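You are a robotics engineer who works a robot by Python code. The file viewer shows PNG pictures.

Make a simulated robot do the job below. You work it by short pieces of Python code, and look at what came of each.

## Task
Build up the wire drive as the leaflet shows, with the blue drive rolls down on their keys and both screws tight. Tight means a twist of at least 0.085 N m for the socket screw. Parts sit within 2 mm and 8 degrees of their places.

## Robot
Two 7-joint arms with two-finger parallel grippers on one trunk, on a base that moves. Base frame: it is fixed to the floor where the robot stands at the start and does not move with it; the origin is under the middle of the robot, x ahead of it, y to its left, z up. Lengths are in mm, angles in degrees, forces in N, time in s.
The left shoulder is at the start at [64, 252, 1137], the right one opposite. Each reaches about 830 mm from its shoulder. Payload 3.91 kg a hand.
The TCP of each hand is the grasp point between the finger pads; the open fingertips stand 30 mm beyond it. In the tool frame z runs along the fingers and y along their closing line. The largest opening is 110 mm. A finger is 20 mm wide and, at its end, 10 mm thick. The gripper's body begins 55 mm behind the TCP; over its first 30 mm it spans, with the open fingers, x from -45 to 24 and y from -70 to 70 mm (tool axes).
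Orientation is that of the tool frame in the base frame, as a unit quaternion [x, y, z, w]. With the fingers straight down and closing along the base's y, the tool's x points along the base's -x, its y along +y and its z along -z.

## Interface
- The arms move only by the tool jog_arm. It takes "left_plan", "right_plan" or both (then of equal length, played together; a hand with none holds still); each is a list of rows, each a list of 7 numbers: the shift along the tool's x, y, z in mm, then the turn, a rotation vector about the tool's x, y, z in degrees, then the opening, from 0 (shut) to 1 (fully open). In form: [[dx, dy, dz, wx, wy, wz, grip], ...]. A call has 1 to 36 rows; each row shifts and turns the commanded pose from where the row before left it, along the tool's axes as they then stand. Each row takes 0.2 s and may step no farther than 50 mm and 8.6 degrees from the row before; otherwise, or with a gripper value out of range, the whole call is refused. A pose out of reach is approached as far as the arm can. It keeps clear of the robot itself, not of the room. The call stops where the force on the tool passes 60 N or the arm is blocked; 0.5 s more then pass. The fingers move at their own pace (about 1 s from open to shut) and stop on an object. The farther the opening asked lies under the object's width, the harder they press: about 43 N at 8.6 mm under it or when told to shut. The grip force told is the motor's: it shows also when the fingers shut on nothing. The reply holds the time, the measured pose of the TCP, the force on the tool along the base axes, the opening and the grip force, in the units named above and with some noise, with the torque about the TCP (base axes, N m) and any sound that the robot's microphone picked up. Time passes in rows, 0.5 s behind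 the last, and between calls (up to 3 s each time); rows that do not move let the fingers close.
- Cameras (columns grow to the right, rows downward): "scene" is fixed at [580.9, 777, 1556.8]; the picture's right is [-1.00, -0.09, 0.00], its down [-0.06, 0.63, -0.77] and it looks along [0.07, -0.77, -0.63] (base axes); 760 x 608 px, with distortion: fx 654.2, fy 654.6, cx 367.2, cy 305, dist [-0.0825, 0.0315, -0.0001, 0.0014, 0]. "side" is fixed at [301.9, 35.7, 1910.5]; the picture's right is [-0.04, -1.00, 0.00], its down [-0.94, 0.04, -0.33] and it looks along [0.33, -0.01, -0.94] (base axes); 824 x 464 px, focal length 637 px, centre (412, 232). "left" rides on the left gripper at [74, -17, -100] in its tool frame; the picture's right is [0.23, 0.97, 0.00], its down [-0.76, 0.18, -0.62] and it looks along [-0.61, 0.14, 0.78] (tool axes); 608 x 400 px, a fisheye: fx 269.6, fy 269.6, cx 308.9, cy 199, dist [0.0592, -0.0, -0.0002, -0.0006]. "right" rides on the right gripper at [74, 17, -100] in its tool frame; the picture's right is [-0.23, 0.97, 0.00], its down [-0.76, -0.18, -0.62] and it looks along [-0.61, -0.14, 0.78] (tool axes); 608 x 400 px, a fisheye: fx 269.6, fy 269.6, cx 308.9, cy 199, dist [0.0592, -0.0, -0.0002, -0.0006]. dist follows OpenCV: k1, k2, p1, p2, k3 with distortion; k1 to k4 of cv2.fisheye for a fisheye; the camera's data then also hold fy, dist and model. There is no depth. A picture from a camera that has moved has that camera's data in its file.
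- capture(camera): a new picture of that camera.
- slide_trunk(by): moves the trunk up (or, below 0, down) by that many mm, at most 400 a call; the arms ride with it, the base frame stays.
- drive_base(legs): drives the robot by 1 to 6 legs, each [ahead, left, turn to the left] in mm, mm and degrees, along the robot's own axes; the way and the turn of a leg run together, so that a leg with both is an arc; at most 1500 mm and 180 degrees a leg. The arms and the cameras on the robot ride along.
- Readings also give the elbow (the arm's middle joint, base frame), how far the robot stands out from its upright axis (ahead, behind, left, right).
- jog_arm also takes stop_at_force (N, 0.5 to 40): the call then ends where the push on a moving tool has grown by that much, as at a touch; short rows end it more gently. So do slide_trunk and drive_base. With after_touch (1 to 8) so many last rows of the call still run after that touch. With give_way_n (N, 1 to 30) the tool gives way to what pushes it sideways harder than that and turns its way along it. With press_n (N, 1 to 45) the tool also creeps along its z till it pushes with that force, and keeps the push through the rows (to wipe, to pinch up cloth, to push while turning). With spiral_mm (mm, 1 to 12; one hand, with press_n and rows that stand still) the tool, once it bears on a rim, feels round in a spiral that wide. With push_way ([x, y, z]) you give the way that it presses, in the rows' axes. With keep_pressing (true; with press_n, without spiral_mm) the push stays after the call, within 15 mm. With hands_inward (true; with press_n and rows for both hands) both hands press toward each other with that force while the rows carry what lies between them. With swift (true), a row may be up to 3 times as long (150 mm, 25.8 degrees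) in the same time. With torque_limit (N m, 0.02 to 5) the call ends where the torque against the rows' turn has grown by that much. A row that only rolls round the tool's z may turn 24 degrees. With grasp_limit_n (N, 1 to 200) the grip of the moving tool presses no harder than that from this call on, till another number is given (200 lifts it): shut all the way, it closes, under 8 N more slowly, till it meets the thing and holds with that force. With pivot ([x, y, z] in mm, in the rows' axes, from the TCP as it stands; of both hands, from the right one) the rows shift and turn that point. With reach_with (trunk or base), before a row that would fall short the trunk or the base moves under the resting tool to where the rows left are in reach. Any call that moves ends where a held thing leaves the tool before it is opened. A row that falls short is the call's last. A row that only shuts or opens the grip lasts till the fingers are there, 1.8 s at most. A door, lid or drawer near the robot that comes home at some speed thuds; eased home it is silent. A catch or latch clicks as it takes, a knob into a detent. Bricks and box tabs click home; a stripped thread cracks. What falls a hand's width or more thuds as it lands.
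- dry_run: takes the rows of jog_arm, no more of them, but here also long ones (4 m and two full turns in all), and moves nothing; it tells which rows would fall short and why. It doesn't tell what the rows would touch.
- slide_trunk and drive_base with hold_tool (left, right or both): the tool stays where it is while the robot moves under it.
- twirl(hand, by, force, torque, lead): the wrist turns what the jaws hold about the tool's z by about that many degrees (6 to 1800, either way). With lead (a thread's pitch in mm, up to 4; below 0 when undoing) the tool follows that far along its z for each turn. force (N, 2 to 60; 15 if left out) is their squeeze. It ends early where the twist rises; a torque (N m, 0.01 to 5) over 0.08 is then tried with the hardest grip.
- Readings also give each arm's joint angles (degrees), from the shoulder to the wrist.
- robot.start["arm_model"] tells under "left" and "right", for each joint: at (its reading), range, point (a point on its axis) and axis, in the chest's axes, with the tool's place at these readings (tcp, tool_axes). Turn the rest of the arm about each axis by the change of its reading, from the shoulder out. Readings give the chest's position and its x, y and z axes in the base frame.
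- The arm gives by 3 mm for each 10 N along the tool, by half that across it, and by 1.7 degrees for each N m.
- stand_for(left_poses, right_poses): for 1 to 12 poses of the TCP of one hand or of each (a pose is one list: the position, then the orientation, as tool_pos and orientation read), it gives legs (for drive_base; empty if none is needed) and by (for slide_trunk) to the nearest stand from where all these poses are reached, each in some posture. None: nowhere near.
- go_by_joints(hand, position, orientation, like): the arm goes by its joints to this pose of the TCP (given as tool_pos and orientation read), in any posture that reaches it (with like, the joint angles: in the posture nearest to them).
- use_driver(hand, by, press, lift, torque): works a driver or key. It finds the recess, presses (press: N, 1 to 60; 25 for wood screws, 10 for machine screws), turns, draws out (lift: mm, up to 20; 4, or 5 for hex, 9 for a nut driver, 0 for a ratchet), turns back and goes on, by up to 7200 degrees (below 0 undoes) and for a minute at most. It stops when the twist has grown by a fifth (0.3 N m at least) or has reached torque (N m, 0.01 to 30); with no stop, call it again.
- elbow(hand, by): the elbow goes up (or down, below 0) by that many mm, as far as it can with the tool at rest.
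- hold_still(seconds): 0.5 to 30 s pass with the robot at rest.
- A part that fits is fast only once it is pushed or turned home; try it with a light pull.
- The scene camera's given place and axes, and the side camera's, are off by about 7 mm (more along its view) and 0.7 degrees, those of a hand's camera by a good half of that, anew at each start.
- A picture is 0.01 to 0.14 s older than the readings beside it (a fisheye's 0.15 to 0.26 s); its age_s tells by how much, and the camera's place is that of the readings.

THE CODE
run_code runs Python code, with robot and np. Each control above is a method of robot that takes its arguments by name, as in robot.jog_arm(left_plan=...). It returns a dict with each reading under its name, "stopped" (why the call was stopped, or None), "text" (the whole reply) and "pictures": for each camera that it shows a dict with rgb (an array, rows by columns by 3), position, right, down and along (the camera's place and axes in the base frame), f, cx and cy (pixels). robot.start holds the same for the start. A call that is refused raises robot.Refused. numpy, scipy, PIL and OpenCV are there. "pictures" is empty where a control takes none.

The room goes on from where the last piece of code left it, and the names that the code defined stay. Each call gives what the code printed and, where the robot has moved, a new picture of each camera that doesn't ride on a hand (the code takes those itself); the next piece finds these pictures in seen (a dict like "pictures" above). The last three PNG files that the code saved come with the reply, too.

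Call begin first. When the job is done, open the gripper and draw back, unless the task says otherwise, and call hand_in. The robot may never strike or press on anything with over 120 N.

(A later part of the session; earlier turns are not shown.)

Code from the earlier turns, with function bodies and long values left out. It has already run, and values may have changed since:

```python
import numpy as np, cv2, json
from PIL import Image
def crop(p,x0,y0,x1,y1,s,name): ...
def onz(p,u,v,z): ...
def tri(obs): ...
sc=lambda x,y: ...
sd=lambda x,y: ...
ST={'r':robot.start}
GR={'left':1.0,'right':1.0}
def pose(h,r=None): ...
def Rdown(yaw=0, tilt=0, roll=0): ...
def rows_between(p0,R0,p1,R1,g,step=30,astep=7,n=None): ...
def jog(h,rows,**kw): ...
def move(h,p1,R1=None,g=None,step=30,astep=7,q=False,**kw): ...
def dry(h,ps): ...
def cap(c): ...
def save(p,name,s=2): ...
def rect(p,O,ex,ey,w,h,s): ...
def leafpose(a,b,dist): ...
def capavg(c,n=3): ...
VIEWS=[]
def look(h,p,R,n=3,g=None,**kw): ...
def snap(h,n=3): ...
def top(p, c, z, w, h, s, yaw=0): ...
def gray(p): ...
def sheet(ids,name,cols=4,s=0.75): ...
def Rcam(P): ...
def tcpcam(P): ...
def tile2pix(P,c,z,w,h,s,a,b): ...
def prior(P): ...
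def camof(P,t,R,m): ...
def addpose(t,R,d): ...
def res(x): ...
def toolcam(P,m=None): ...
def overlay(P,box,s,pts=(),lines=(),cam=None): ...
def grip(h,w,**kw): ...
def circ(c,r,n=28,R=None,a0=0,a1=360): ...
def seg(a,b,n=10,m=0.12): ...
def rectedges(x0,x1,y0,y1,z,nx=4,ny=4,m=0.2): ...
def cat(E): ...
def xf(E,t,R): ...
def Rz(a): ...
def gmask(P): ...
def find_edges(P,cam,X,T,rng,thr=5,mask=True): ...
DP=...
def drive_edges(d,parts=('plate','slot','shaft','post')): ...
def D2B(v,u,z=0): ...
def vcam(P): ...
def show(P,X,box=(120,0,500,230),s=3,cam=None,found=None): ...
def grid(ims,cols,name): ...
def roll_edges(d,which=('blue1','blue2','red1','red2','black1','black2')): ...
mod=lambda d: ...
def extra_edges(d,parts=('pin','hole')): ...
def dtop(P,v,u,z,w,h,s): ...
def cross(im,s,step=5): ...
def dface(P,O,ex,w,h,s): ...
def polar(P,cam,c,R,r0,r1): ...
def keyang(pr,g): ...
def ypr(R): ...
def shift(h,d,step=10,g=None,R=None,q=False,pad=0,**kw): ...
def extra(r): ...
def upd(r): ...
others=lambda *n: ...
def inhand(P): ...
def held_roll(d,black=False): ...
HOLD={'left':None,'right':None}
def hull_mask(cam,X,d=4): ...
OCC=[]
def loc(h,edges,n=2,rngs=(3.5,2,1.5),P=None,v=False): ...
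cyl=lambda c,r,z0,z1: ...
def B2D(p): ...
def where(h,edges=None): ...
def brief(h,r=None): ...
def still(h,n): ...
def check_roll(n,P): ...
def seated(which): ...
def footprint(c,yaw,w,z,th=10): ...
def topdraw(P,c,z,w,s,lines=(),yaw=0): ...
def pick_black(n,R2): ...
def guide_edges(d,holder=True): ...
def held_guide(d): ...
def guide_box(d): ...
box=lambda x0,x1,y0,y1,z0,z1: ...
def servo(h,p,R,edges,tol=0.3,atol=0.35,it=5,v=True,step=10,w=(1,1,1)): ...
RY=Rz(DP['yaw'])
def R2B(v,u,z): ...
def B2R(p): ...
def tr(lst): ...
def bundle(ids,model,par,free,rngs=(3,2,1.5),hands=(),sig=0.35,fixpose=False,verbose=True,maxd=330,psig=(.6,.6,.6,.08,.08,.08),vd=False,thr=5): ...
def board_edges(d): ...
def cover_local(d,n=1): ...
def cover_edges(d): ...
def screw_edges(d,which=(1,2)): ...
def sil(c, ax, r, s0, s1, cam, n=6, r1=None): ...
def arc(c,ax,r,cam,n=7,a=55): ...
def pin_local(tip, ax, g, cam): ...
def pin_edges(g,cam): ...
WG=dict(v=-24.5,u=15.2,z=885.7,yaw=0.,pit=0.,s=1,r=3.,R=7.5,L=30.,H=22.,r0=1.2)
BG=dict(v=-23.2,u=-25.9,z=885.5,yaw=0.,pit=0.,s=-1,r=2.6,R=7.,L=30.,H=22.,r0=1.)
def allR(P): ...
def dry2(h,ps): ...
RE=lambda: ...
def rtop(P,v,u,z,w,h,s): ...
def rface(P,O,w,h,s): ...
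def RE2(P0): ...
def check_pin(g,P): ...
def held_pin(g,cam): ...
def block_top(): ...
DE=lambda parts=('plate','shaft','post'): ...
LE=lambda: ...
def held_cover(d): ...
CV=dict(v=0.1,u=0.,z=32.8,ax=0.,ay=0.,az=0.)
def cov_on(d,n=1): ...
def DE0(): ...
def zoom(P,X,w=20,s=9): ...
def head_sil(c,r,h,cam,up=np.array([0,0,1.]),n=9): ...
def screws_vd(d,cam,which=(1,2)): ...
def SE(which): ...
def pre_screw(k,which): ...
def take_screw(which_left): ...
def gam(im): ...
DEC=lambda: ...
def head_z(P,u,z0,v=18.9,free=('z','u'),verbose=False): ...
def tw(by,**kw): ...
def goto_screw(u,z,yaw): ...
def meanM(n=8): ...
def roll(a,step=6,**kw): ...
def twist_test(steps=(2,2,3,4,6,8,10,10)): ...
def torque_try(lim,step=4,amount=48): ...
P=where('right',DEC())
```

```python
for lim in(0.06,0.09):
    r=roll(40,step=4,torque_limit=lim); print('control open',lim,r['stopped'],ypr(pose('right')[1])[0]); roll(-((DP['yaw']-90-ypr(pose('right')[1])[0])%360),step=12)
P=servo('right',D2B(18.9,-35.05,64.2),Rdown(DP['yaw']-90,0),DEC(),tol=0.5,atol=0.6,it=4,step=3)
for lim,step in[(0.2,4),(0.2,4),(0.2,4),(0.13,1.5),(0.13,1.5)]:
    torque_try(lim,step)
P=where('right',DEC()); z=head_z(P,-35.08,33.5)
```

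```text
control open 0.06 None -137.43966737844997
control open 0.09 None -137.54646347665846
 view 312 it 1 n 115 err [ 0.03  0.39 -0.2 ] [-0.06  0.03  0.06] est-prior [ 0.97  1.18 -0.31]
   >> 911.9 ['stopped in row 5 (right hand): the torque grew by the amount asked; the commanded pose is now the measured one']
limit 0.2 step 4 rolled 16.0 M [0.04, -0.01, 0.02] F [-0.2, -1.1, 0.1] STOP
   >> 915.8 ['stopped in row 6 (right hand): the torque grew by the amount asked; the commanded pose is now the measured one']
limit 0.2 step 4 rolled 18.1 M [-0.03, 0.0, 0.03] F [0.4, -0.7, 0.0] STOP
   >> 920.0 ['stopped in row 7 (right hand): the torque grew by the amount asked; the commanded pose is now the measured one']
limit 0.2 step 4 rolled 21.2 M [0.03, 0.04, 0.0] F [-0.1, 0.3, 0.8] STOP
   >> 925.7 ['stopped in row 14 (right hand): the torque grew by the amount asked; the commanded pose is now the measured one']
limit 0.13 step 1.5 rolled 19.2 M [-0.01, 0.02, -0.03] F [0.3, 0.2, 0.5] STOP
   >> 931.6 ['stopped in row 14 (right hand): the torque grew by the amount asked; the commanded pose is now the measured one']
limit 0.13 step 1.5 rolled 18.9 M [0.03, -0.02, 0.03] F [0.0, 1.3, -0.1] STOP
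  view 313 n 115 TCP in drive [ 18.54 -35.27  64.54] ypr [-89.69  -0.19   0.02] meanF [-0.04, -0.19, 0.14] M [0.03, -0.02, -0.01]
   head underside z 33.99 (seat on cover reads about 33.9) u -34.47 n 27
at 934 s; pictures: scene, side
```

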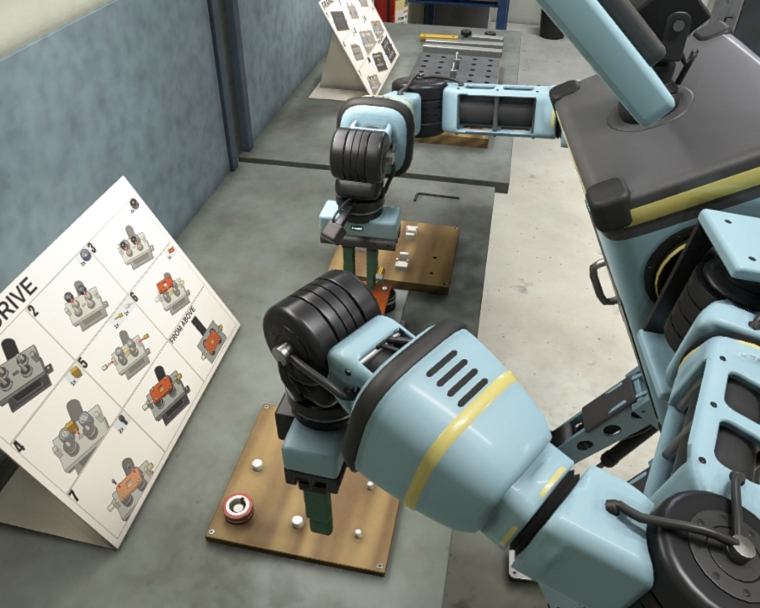

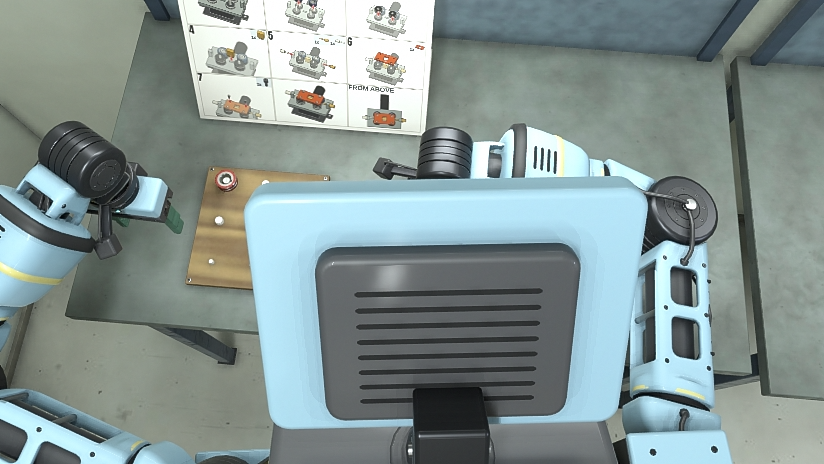

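```python
P=goto_screw(35.05,64.2,-90); z=head_z(P,35.08,33.9)
for lim,step in[(0.11,4),(0.14,4),(0.18,4),(0.2,4),(0.13,1.5)]:
    torque_try(lim,step)
P=where('right',DEC()); z=head_z(P,35.08,33.9)
```

```text
[113.8, 5.2, -79.6, 86.7, -93.2, 99.9, -2.0]
 view 317 it 2 n 84 err [-0.51  0.02 -0.29] [ 0.05 -0.11 -0.24] est-prior [ 0.58  0.71 -0.2 ]
 view 321 it 3 n 90 err [-0.45  0.55  0.11] [0.02 0.2  0.13] est-prior [ 0.04  0.34 -0.18]
   head underside z 34.19 (seat on cover reads about 33.9) u 35.72 n 30
   >> 947.3 ['stopped in row 2 (right hand): the torque grew by the amount asked; the commanded pose is now the measured one']
limit 0.11 step 4 rolled 1.7 M [0.02, 0.01, -0.06] F [-0.3, 1.7, -0.1] STOP
   >> 950.5 ['stopped in row 3 (right hand): the torque grew by the amount asked; the commanded pose is now the measured one']
limit 0.14 step 4 rolled 3.9 M [-0.03, 0.0, -0.05] F [0.2, 0.0, -0.3] STOP
   >> 955.3 ['stopped in row 8 (right hand): the torque grew by the amount asked; the commanded pose is now the measured one']
limit 0.18 step 4 rolled 22.5 M [-0.09, 0.02, 0.0] F [-0.1, 0.0, -0.3] STOP
   >> 960.2 ['stopped in row 8 (right hand): the torque grew by the amount asked; the commanded pose is now the measured one']
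limit 0.2 step 4 rolled 28.1 M [-0.06, 0.02, 0.02] F [0.2, 0.0, 0.7] STOP
   >> 967.4 ['stopped in row 20 (right hand): the torque grew by the amount asked; the commanded pose is now the measured one']
limit 0.13 step 1.5 rolled 28.0 M [0.02, 0.02, -0.02] F [-0.2, -0.3, 0.7] STOP
  view 323 n 84 TCP in drive [18.14 35.15 64.02] ypr [-89.02   0.37   0.01] meanF [0.09, -0.07, -0.05] M [0.0, 0.0, -0.01]
   head underside z 34.64 (seat on cover reads about 33.9) u 36.06 n 28
at 970 s; pictures: scene, side
```

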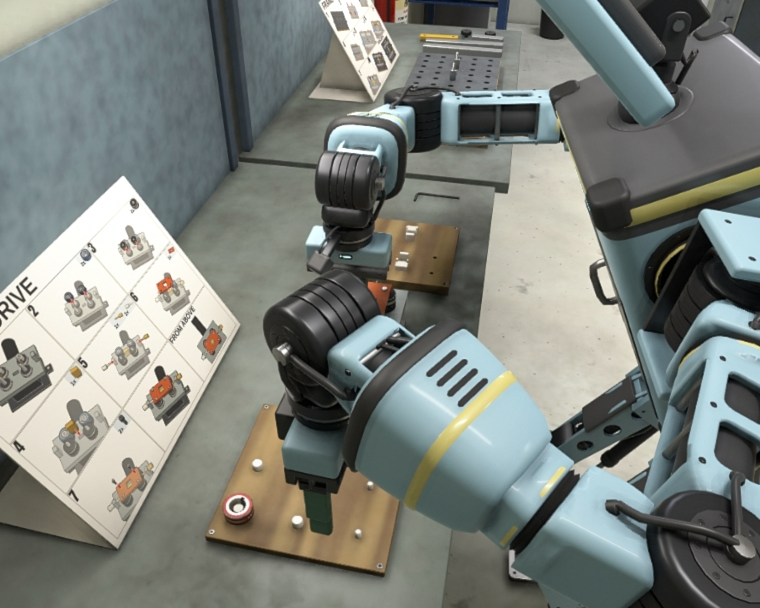

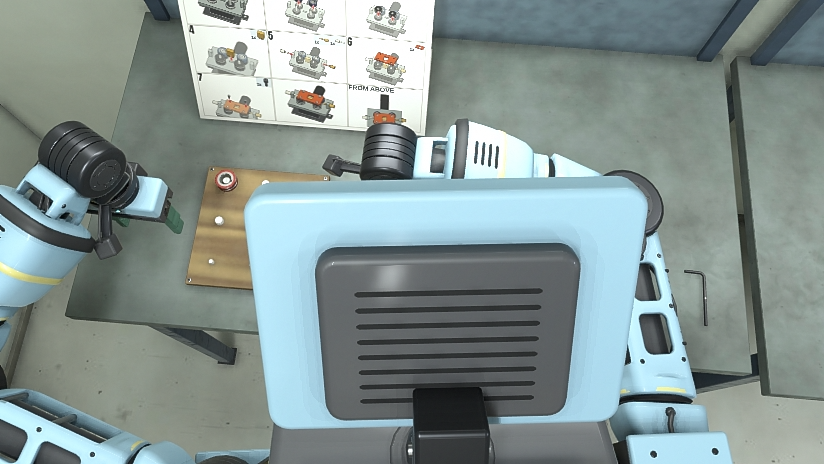

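```python
shift('right',[0,0,20],step=5,q=True); shift('right',[0,0,15],step=15,q=True); HOLD['right']=None; OCC.clear()
grip('right',110)
fid=[]
for p,yaw,tilt in [(D2B(0,30,90),-90,15),(D2B(10,0,90),-45,0),(D2B(10,0,85),0,0),(D2B(65,0,95),0,-6),(D2B(-20,0,85),0,25),(D2B(-35,0,70),0,42),(D2B(0,0,95),45,5)]:
    move('right',p,Rdown(DP['yaw']+yaw,tilt),step=20,q=True); P=where('right',DE0()); fid.append(P['id'])
bundle(fid,lambda d:cat([cov_on(d),DE0()]),CV,list(CV))
for u in(35.08,-35.08):
    d=dict(z=33.9,u=u,v=18.9); bundle(fid,lambda d,cam:head_sil(D2B(d['v'],d['u'],d['z']),4.91,4.7,cam,n=15),d,list(d),vd=True,fixpose=True,rngs=(2,1.5,1.2))
for g0,s in((WG,1),(BG,-1)):
    def f(g,cam):
        ax=RY.apply([0,s,0]); tip=D2B(g['v'],g['u'],g['z'])-ax*30
        return cat(sil(tip,ax,g0['R'],32,50,cam,10)+[arc(tip+ax*(30+g0['H']),ax,g0['R'],cam)])
    g=dict(v=0.,u=82.*s,z=18.1); bundle(fid,f,g,list(g),vd=True,fixpose=True,rngs=(2,1.5))
Image.fromarray(dtop(VIEWS[fid[3]],0,0,30,230,120,6)).save('a.png')
Image.fromarray(show(VIEWS[fid[5]],None,s=4.5,box=(140,0,500,220))[::-1,::-1].copy()).save('b.png')
Image.fromarray(show(VIEWS[fid[4]],None,s=4.5,box=(140,0,500,220))[::-1,::-1].copy()).save('c.png')
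```

```text
view 325 n 112 TCP in drive [ 1.72 27.83 90.86] ypr [-90.02  14.74   0.02] meanF [0.27, 0.05, -0.07] M [0.01, 0.04, -0.01]
  view 326 n 105 TCP in drive [ 7.62 -0.65 90.28] ypr [-45.17   0.13  -0.08] meanF [0.1, -0.22, -0.11] M [-0.02, -0.01, 0.01]
  view 327 n 111 TCP in drive [ 9.42  2.12 84.57] ypr [-0.05 -0.3  -0.25] meanF [0.0, 0.31, 0.02] M [0.01, 0.02, -0.02]
  view 328 n 83 TCP in drive [64.26 -1.97 93.94] ypr [ 0.34 -5.85  0.1 ] meanF [0.17, -0.02, 0.01] M [0.03, 0.02, -0.01]
  view 329 n 114 TCP in drive [-17.71   1.03  86.13] ypr [-0.11 24.89  0.04] meanF [-0.2, -0.22, 0.4] M [0.05, 0.02, -0.01]
  view 330 n 103 TCP in drive [-35.2    0.53  70.36] ypr [-0.05 42.27  0.17] meanF [-0.08, -0.02, -0.23] M [0.01, -0.02, -0.01]
  view 331 n 111 TCP in drive [-0.13  0.04 95.  ] ypr [44.76  4.79  0.16] meanF [-0.22, -0.1, 0.09] M [-0.02, -0.01, -0.02]
n 1337 median |r| px 0.239 v=0.12(0.05) u=0.59(0.06) z=33.18(0.07) ax=0.01(0.09) ay=0.09(0.12) az=0.35(0.07)
pose dev std [0.56 0.3  0.32 0.03 0.01 0.02]
n 209 median |r| px 0.181 z=33.70(0.09) u=35.01(0.06) v=19.04(0.07)
n 194 median |r| px 0.2 z=33.65(0.10) u=-35.10(0.08) v=18.96(0.09)
n 147 median |r| px 0.165 v=0.34(0.07) u=82.10(0.12) z=18.64(0.12)
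n 159 median |r| px 0.199 v=-0.01(0.08) u=-82.42(0.14) z=18.37(0.15)
at 987 s; pictures: scene, side, a.png, b.png, c.png
```

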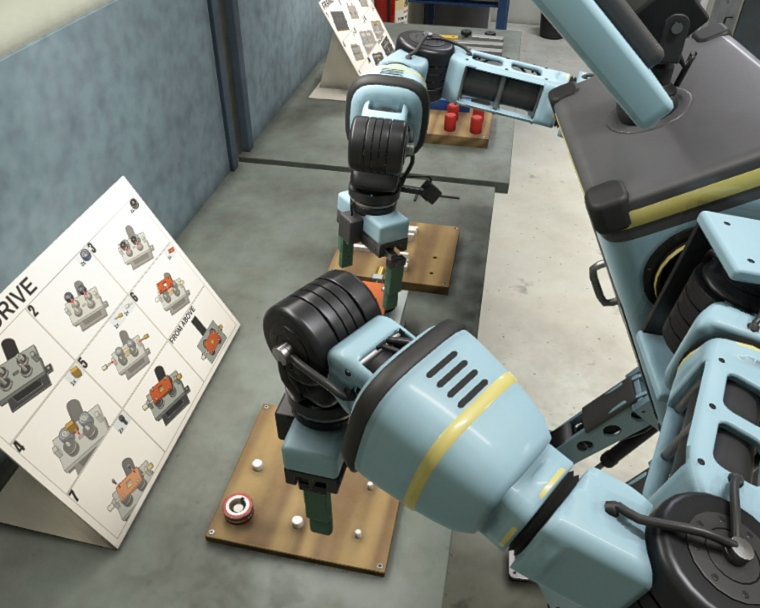

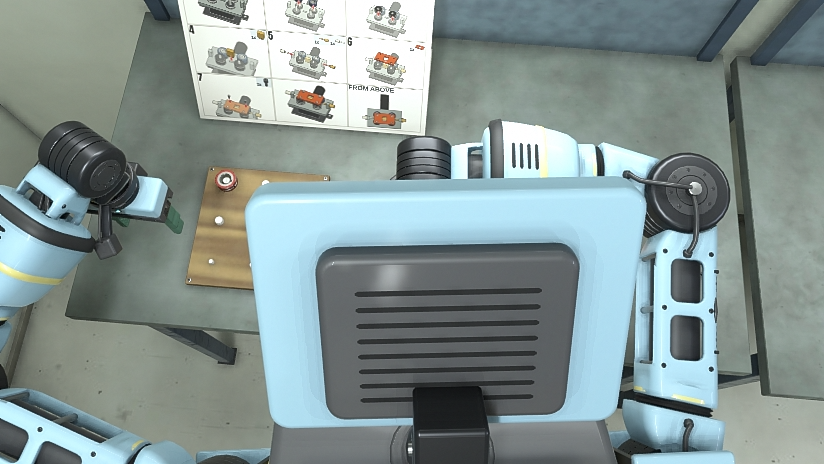

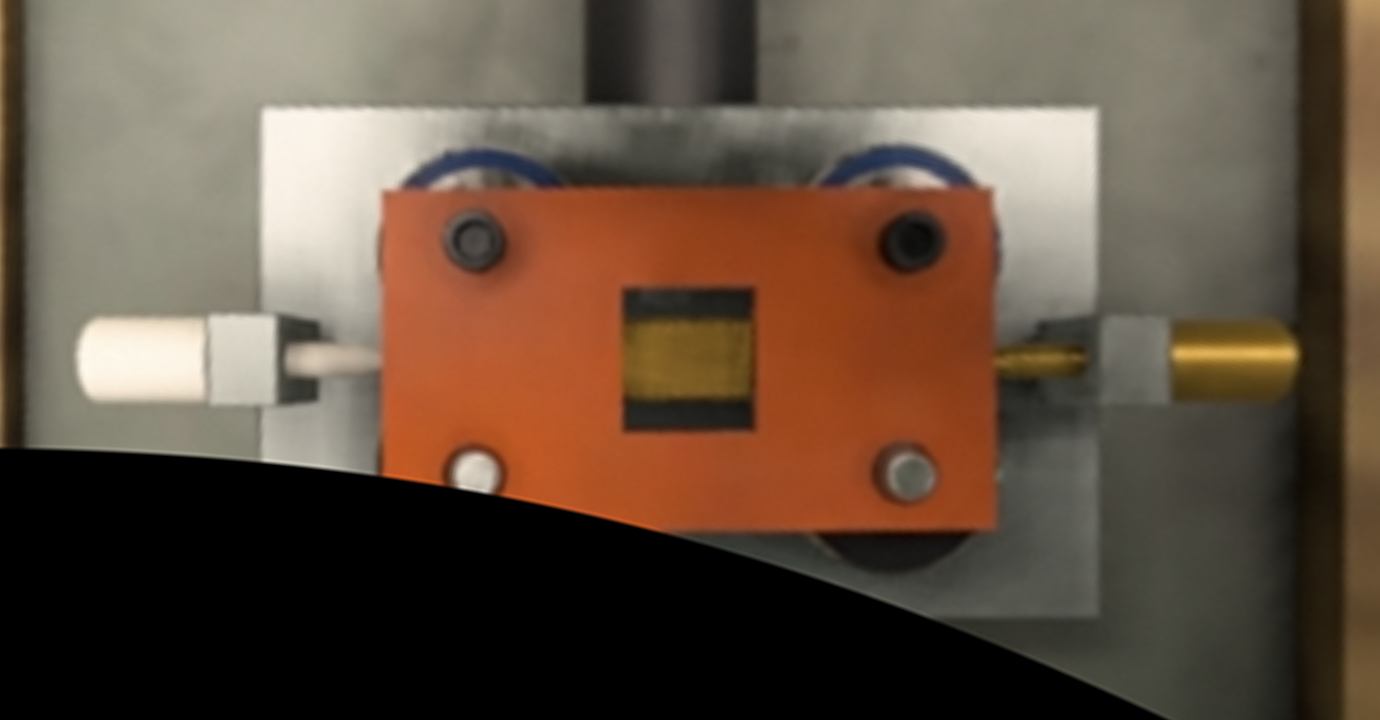

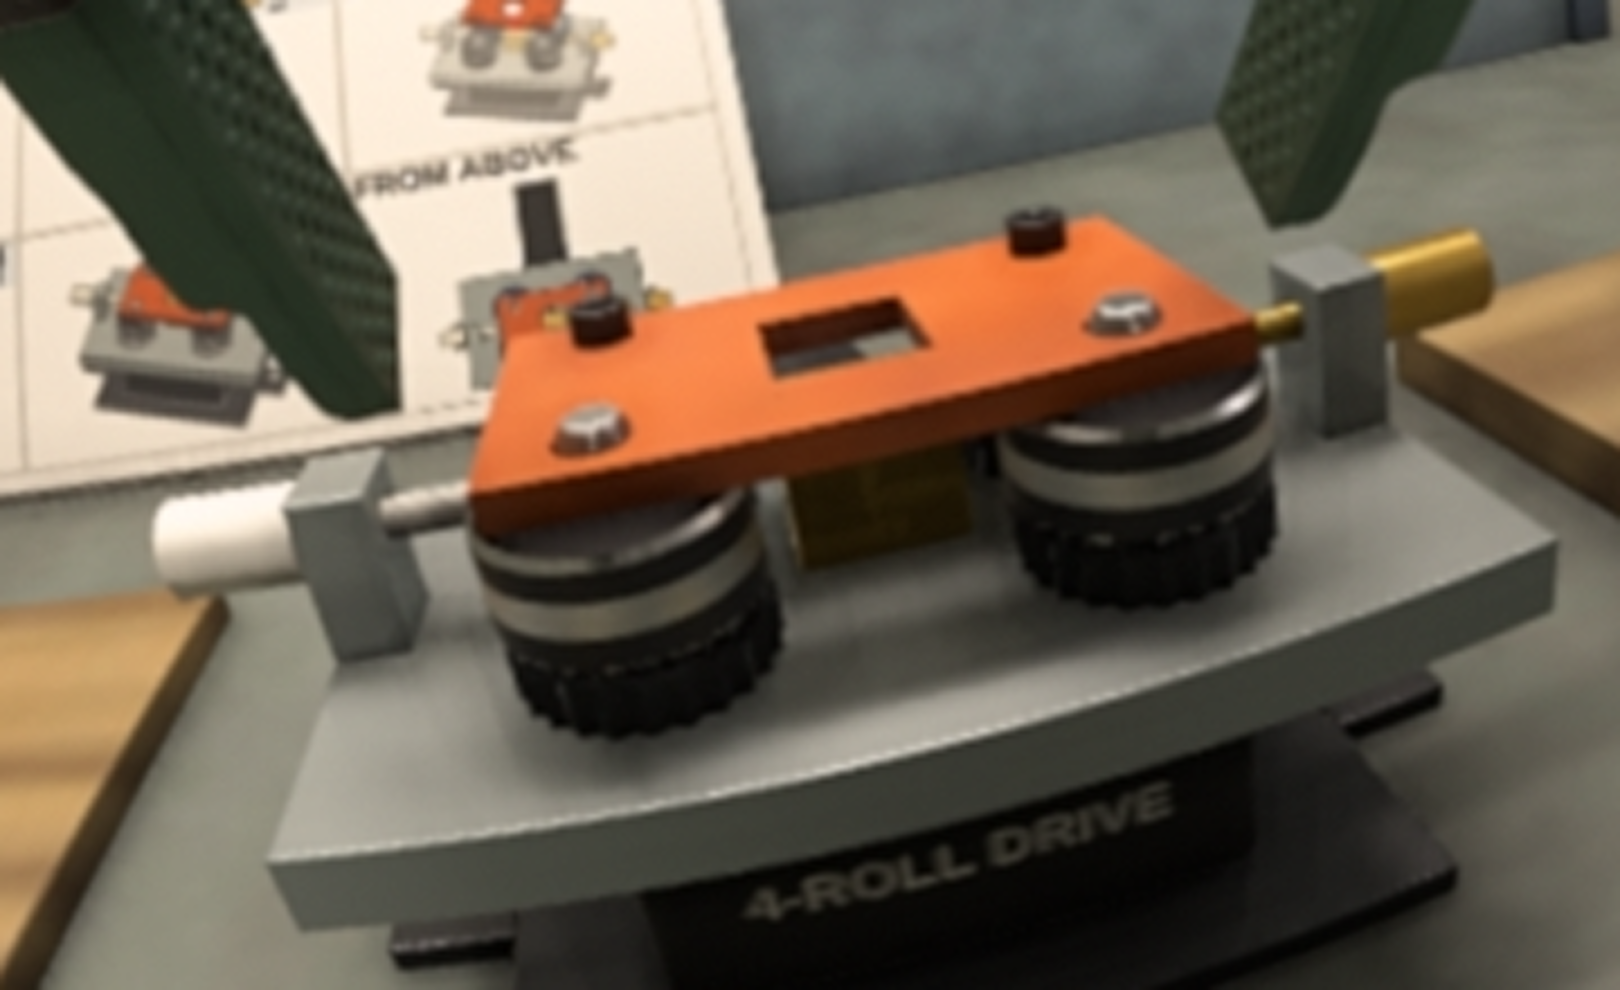

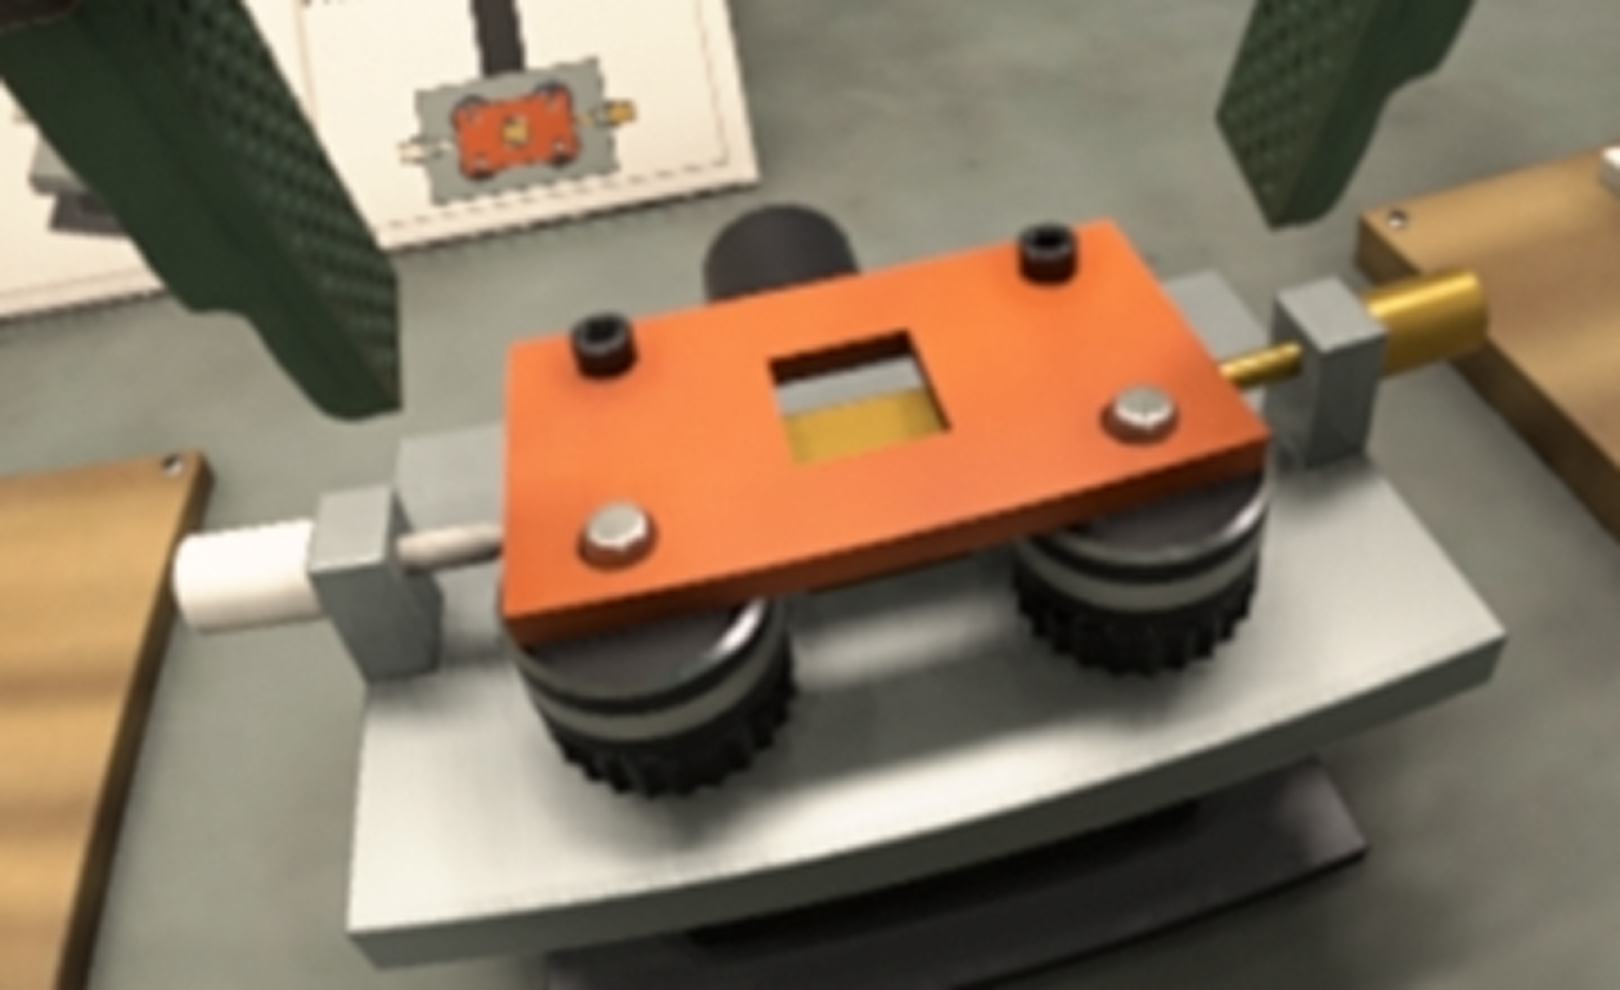

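```python
shift('right',[0,0,50],step=20,q=True)
move('right',[620,-260,1100],Rdown(0,0),g=1.0)
move('left',[620,330,1100],Rdown(0,0),g=1.0)
r=upd(robot.drive_base(legs=[[-190,0,0]])); brief('left'); brief('right')
D1=robot.capture(camera='side')['pictures']['side']; S1=robot.capture(camera='scene')['pictures']['scene']
crop(S1,170,170,490,600,3,'a.png')
```

```text
right t 990.3 p [ 622.2 -258.4 1097.5] ypr [0.11 0.23 0.34] F [-0.3, -1.0, -0.4]  M [0.0, 0.01, -0.03] open 110.1 gf 0.1
left t 991.7 p [ 619.4  329.8 1100.5] ypr [-0.11 -0.11  0.23] F [-0.1, -0.2, -0.9]  M [-0.03, -0.02, 0.01] open 109.9 gf 0.1
left t 993.6 p [ 430.   330.8 1100.8] ypr [ 0.   -0.11  0.23] F [-0.5, -0.7, -0.4]  M [-0.02, 0.0, -0.01] open 109.9 gf 0.0
right t 993.6 p [ 431.5 -258.7 1098.2] ypr [0.34 0.23 0.11] F [-0.7, 0.0, -0.5]  M [0.0, -0.02, 0.01] open 110.1 gf 0.1
at 994 s; pictures: scene, side, a.png
```

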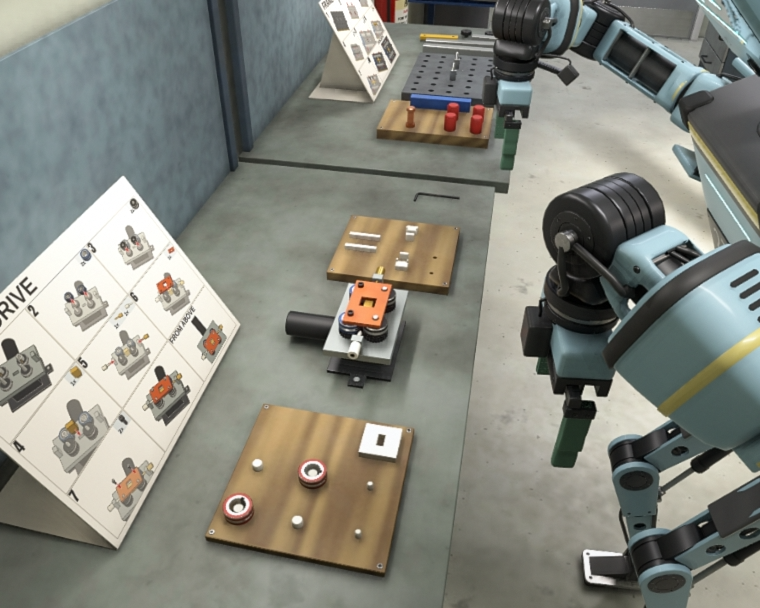

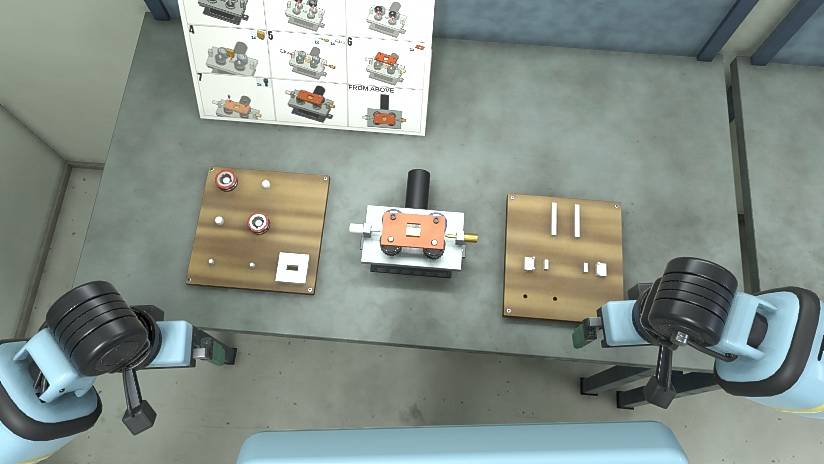

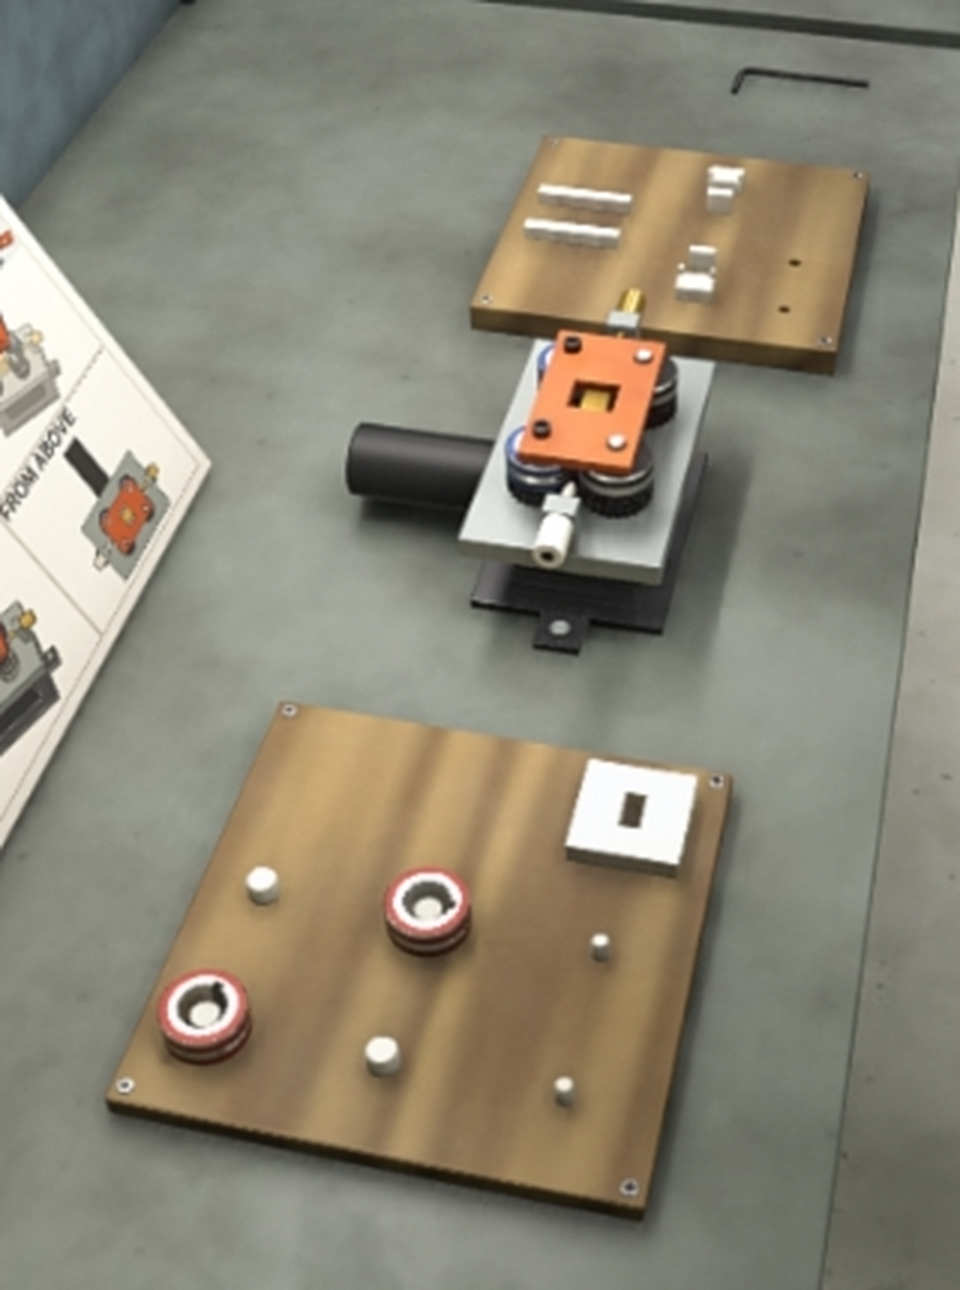

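Request:
hand_in()

```text
Handed in.
```

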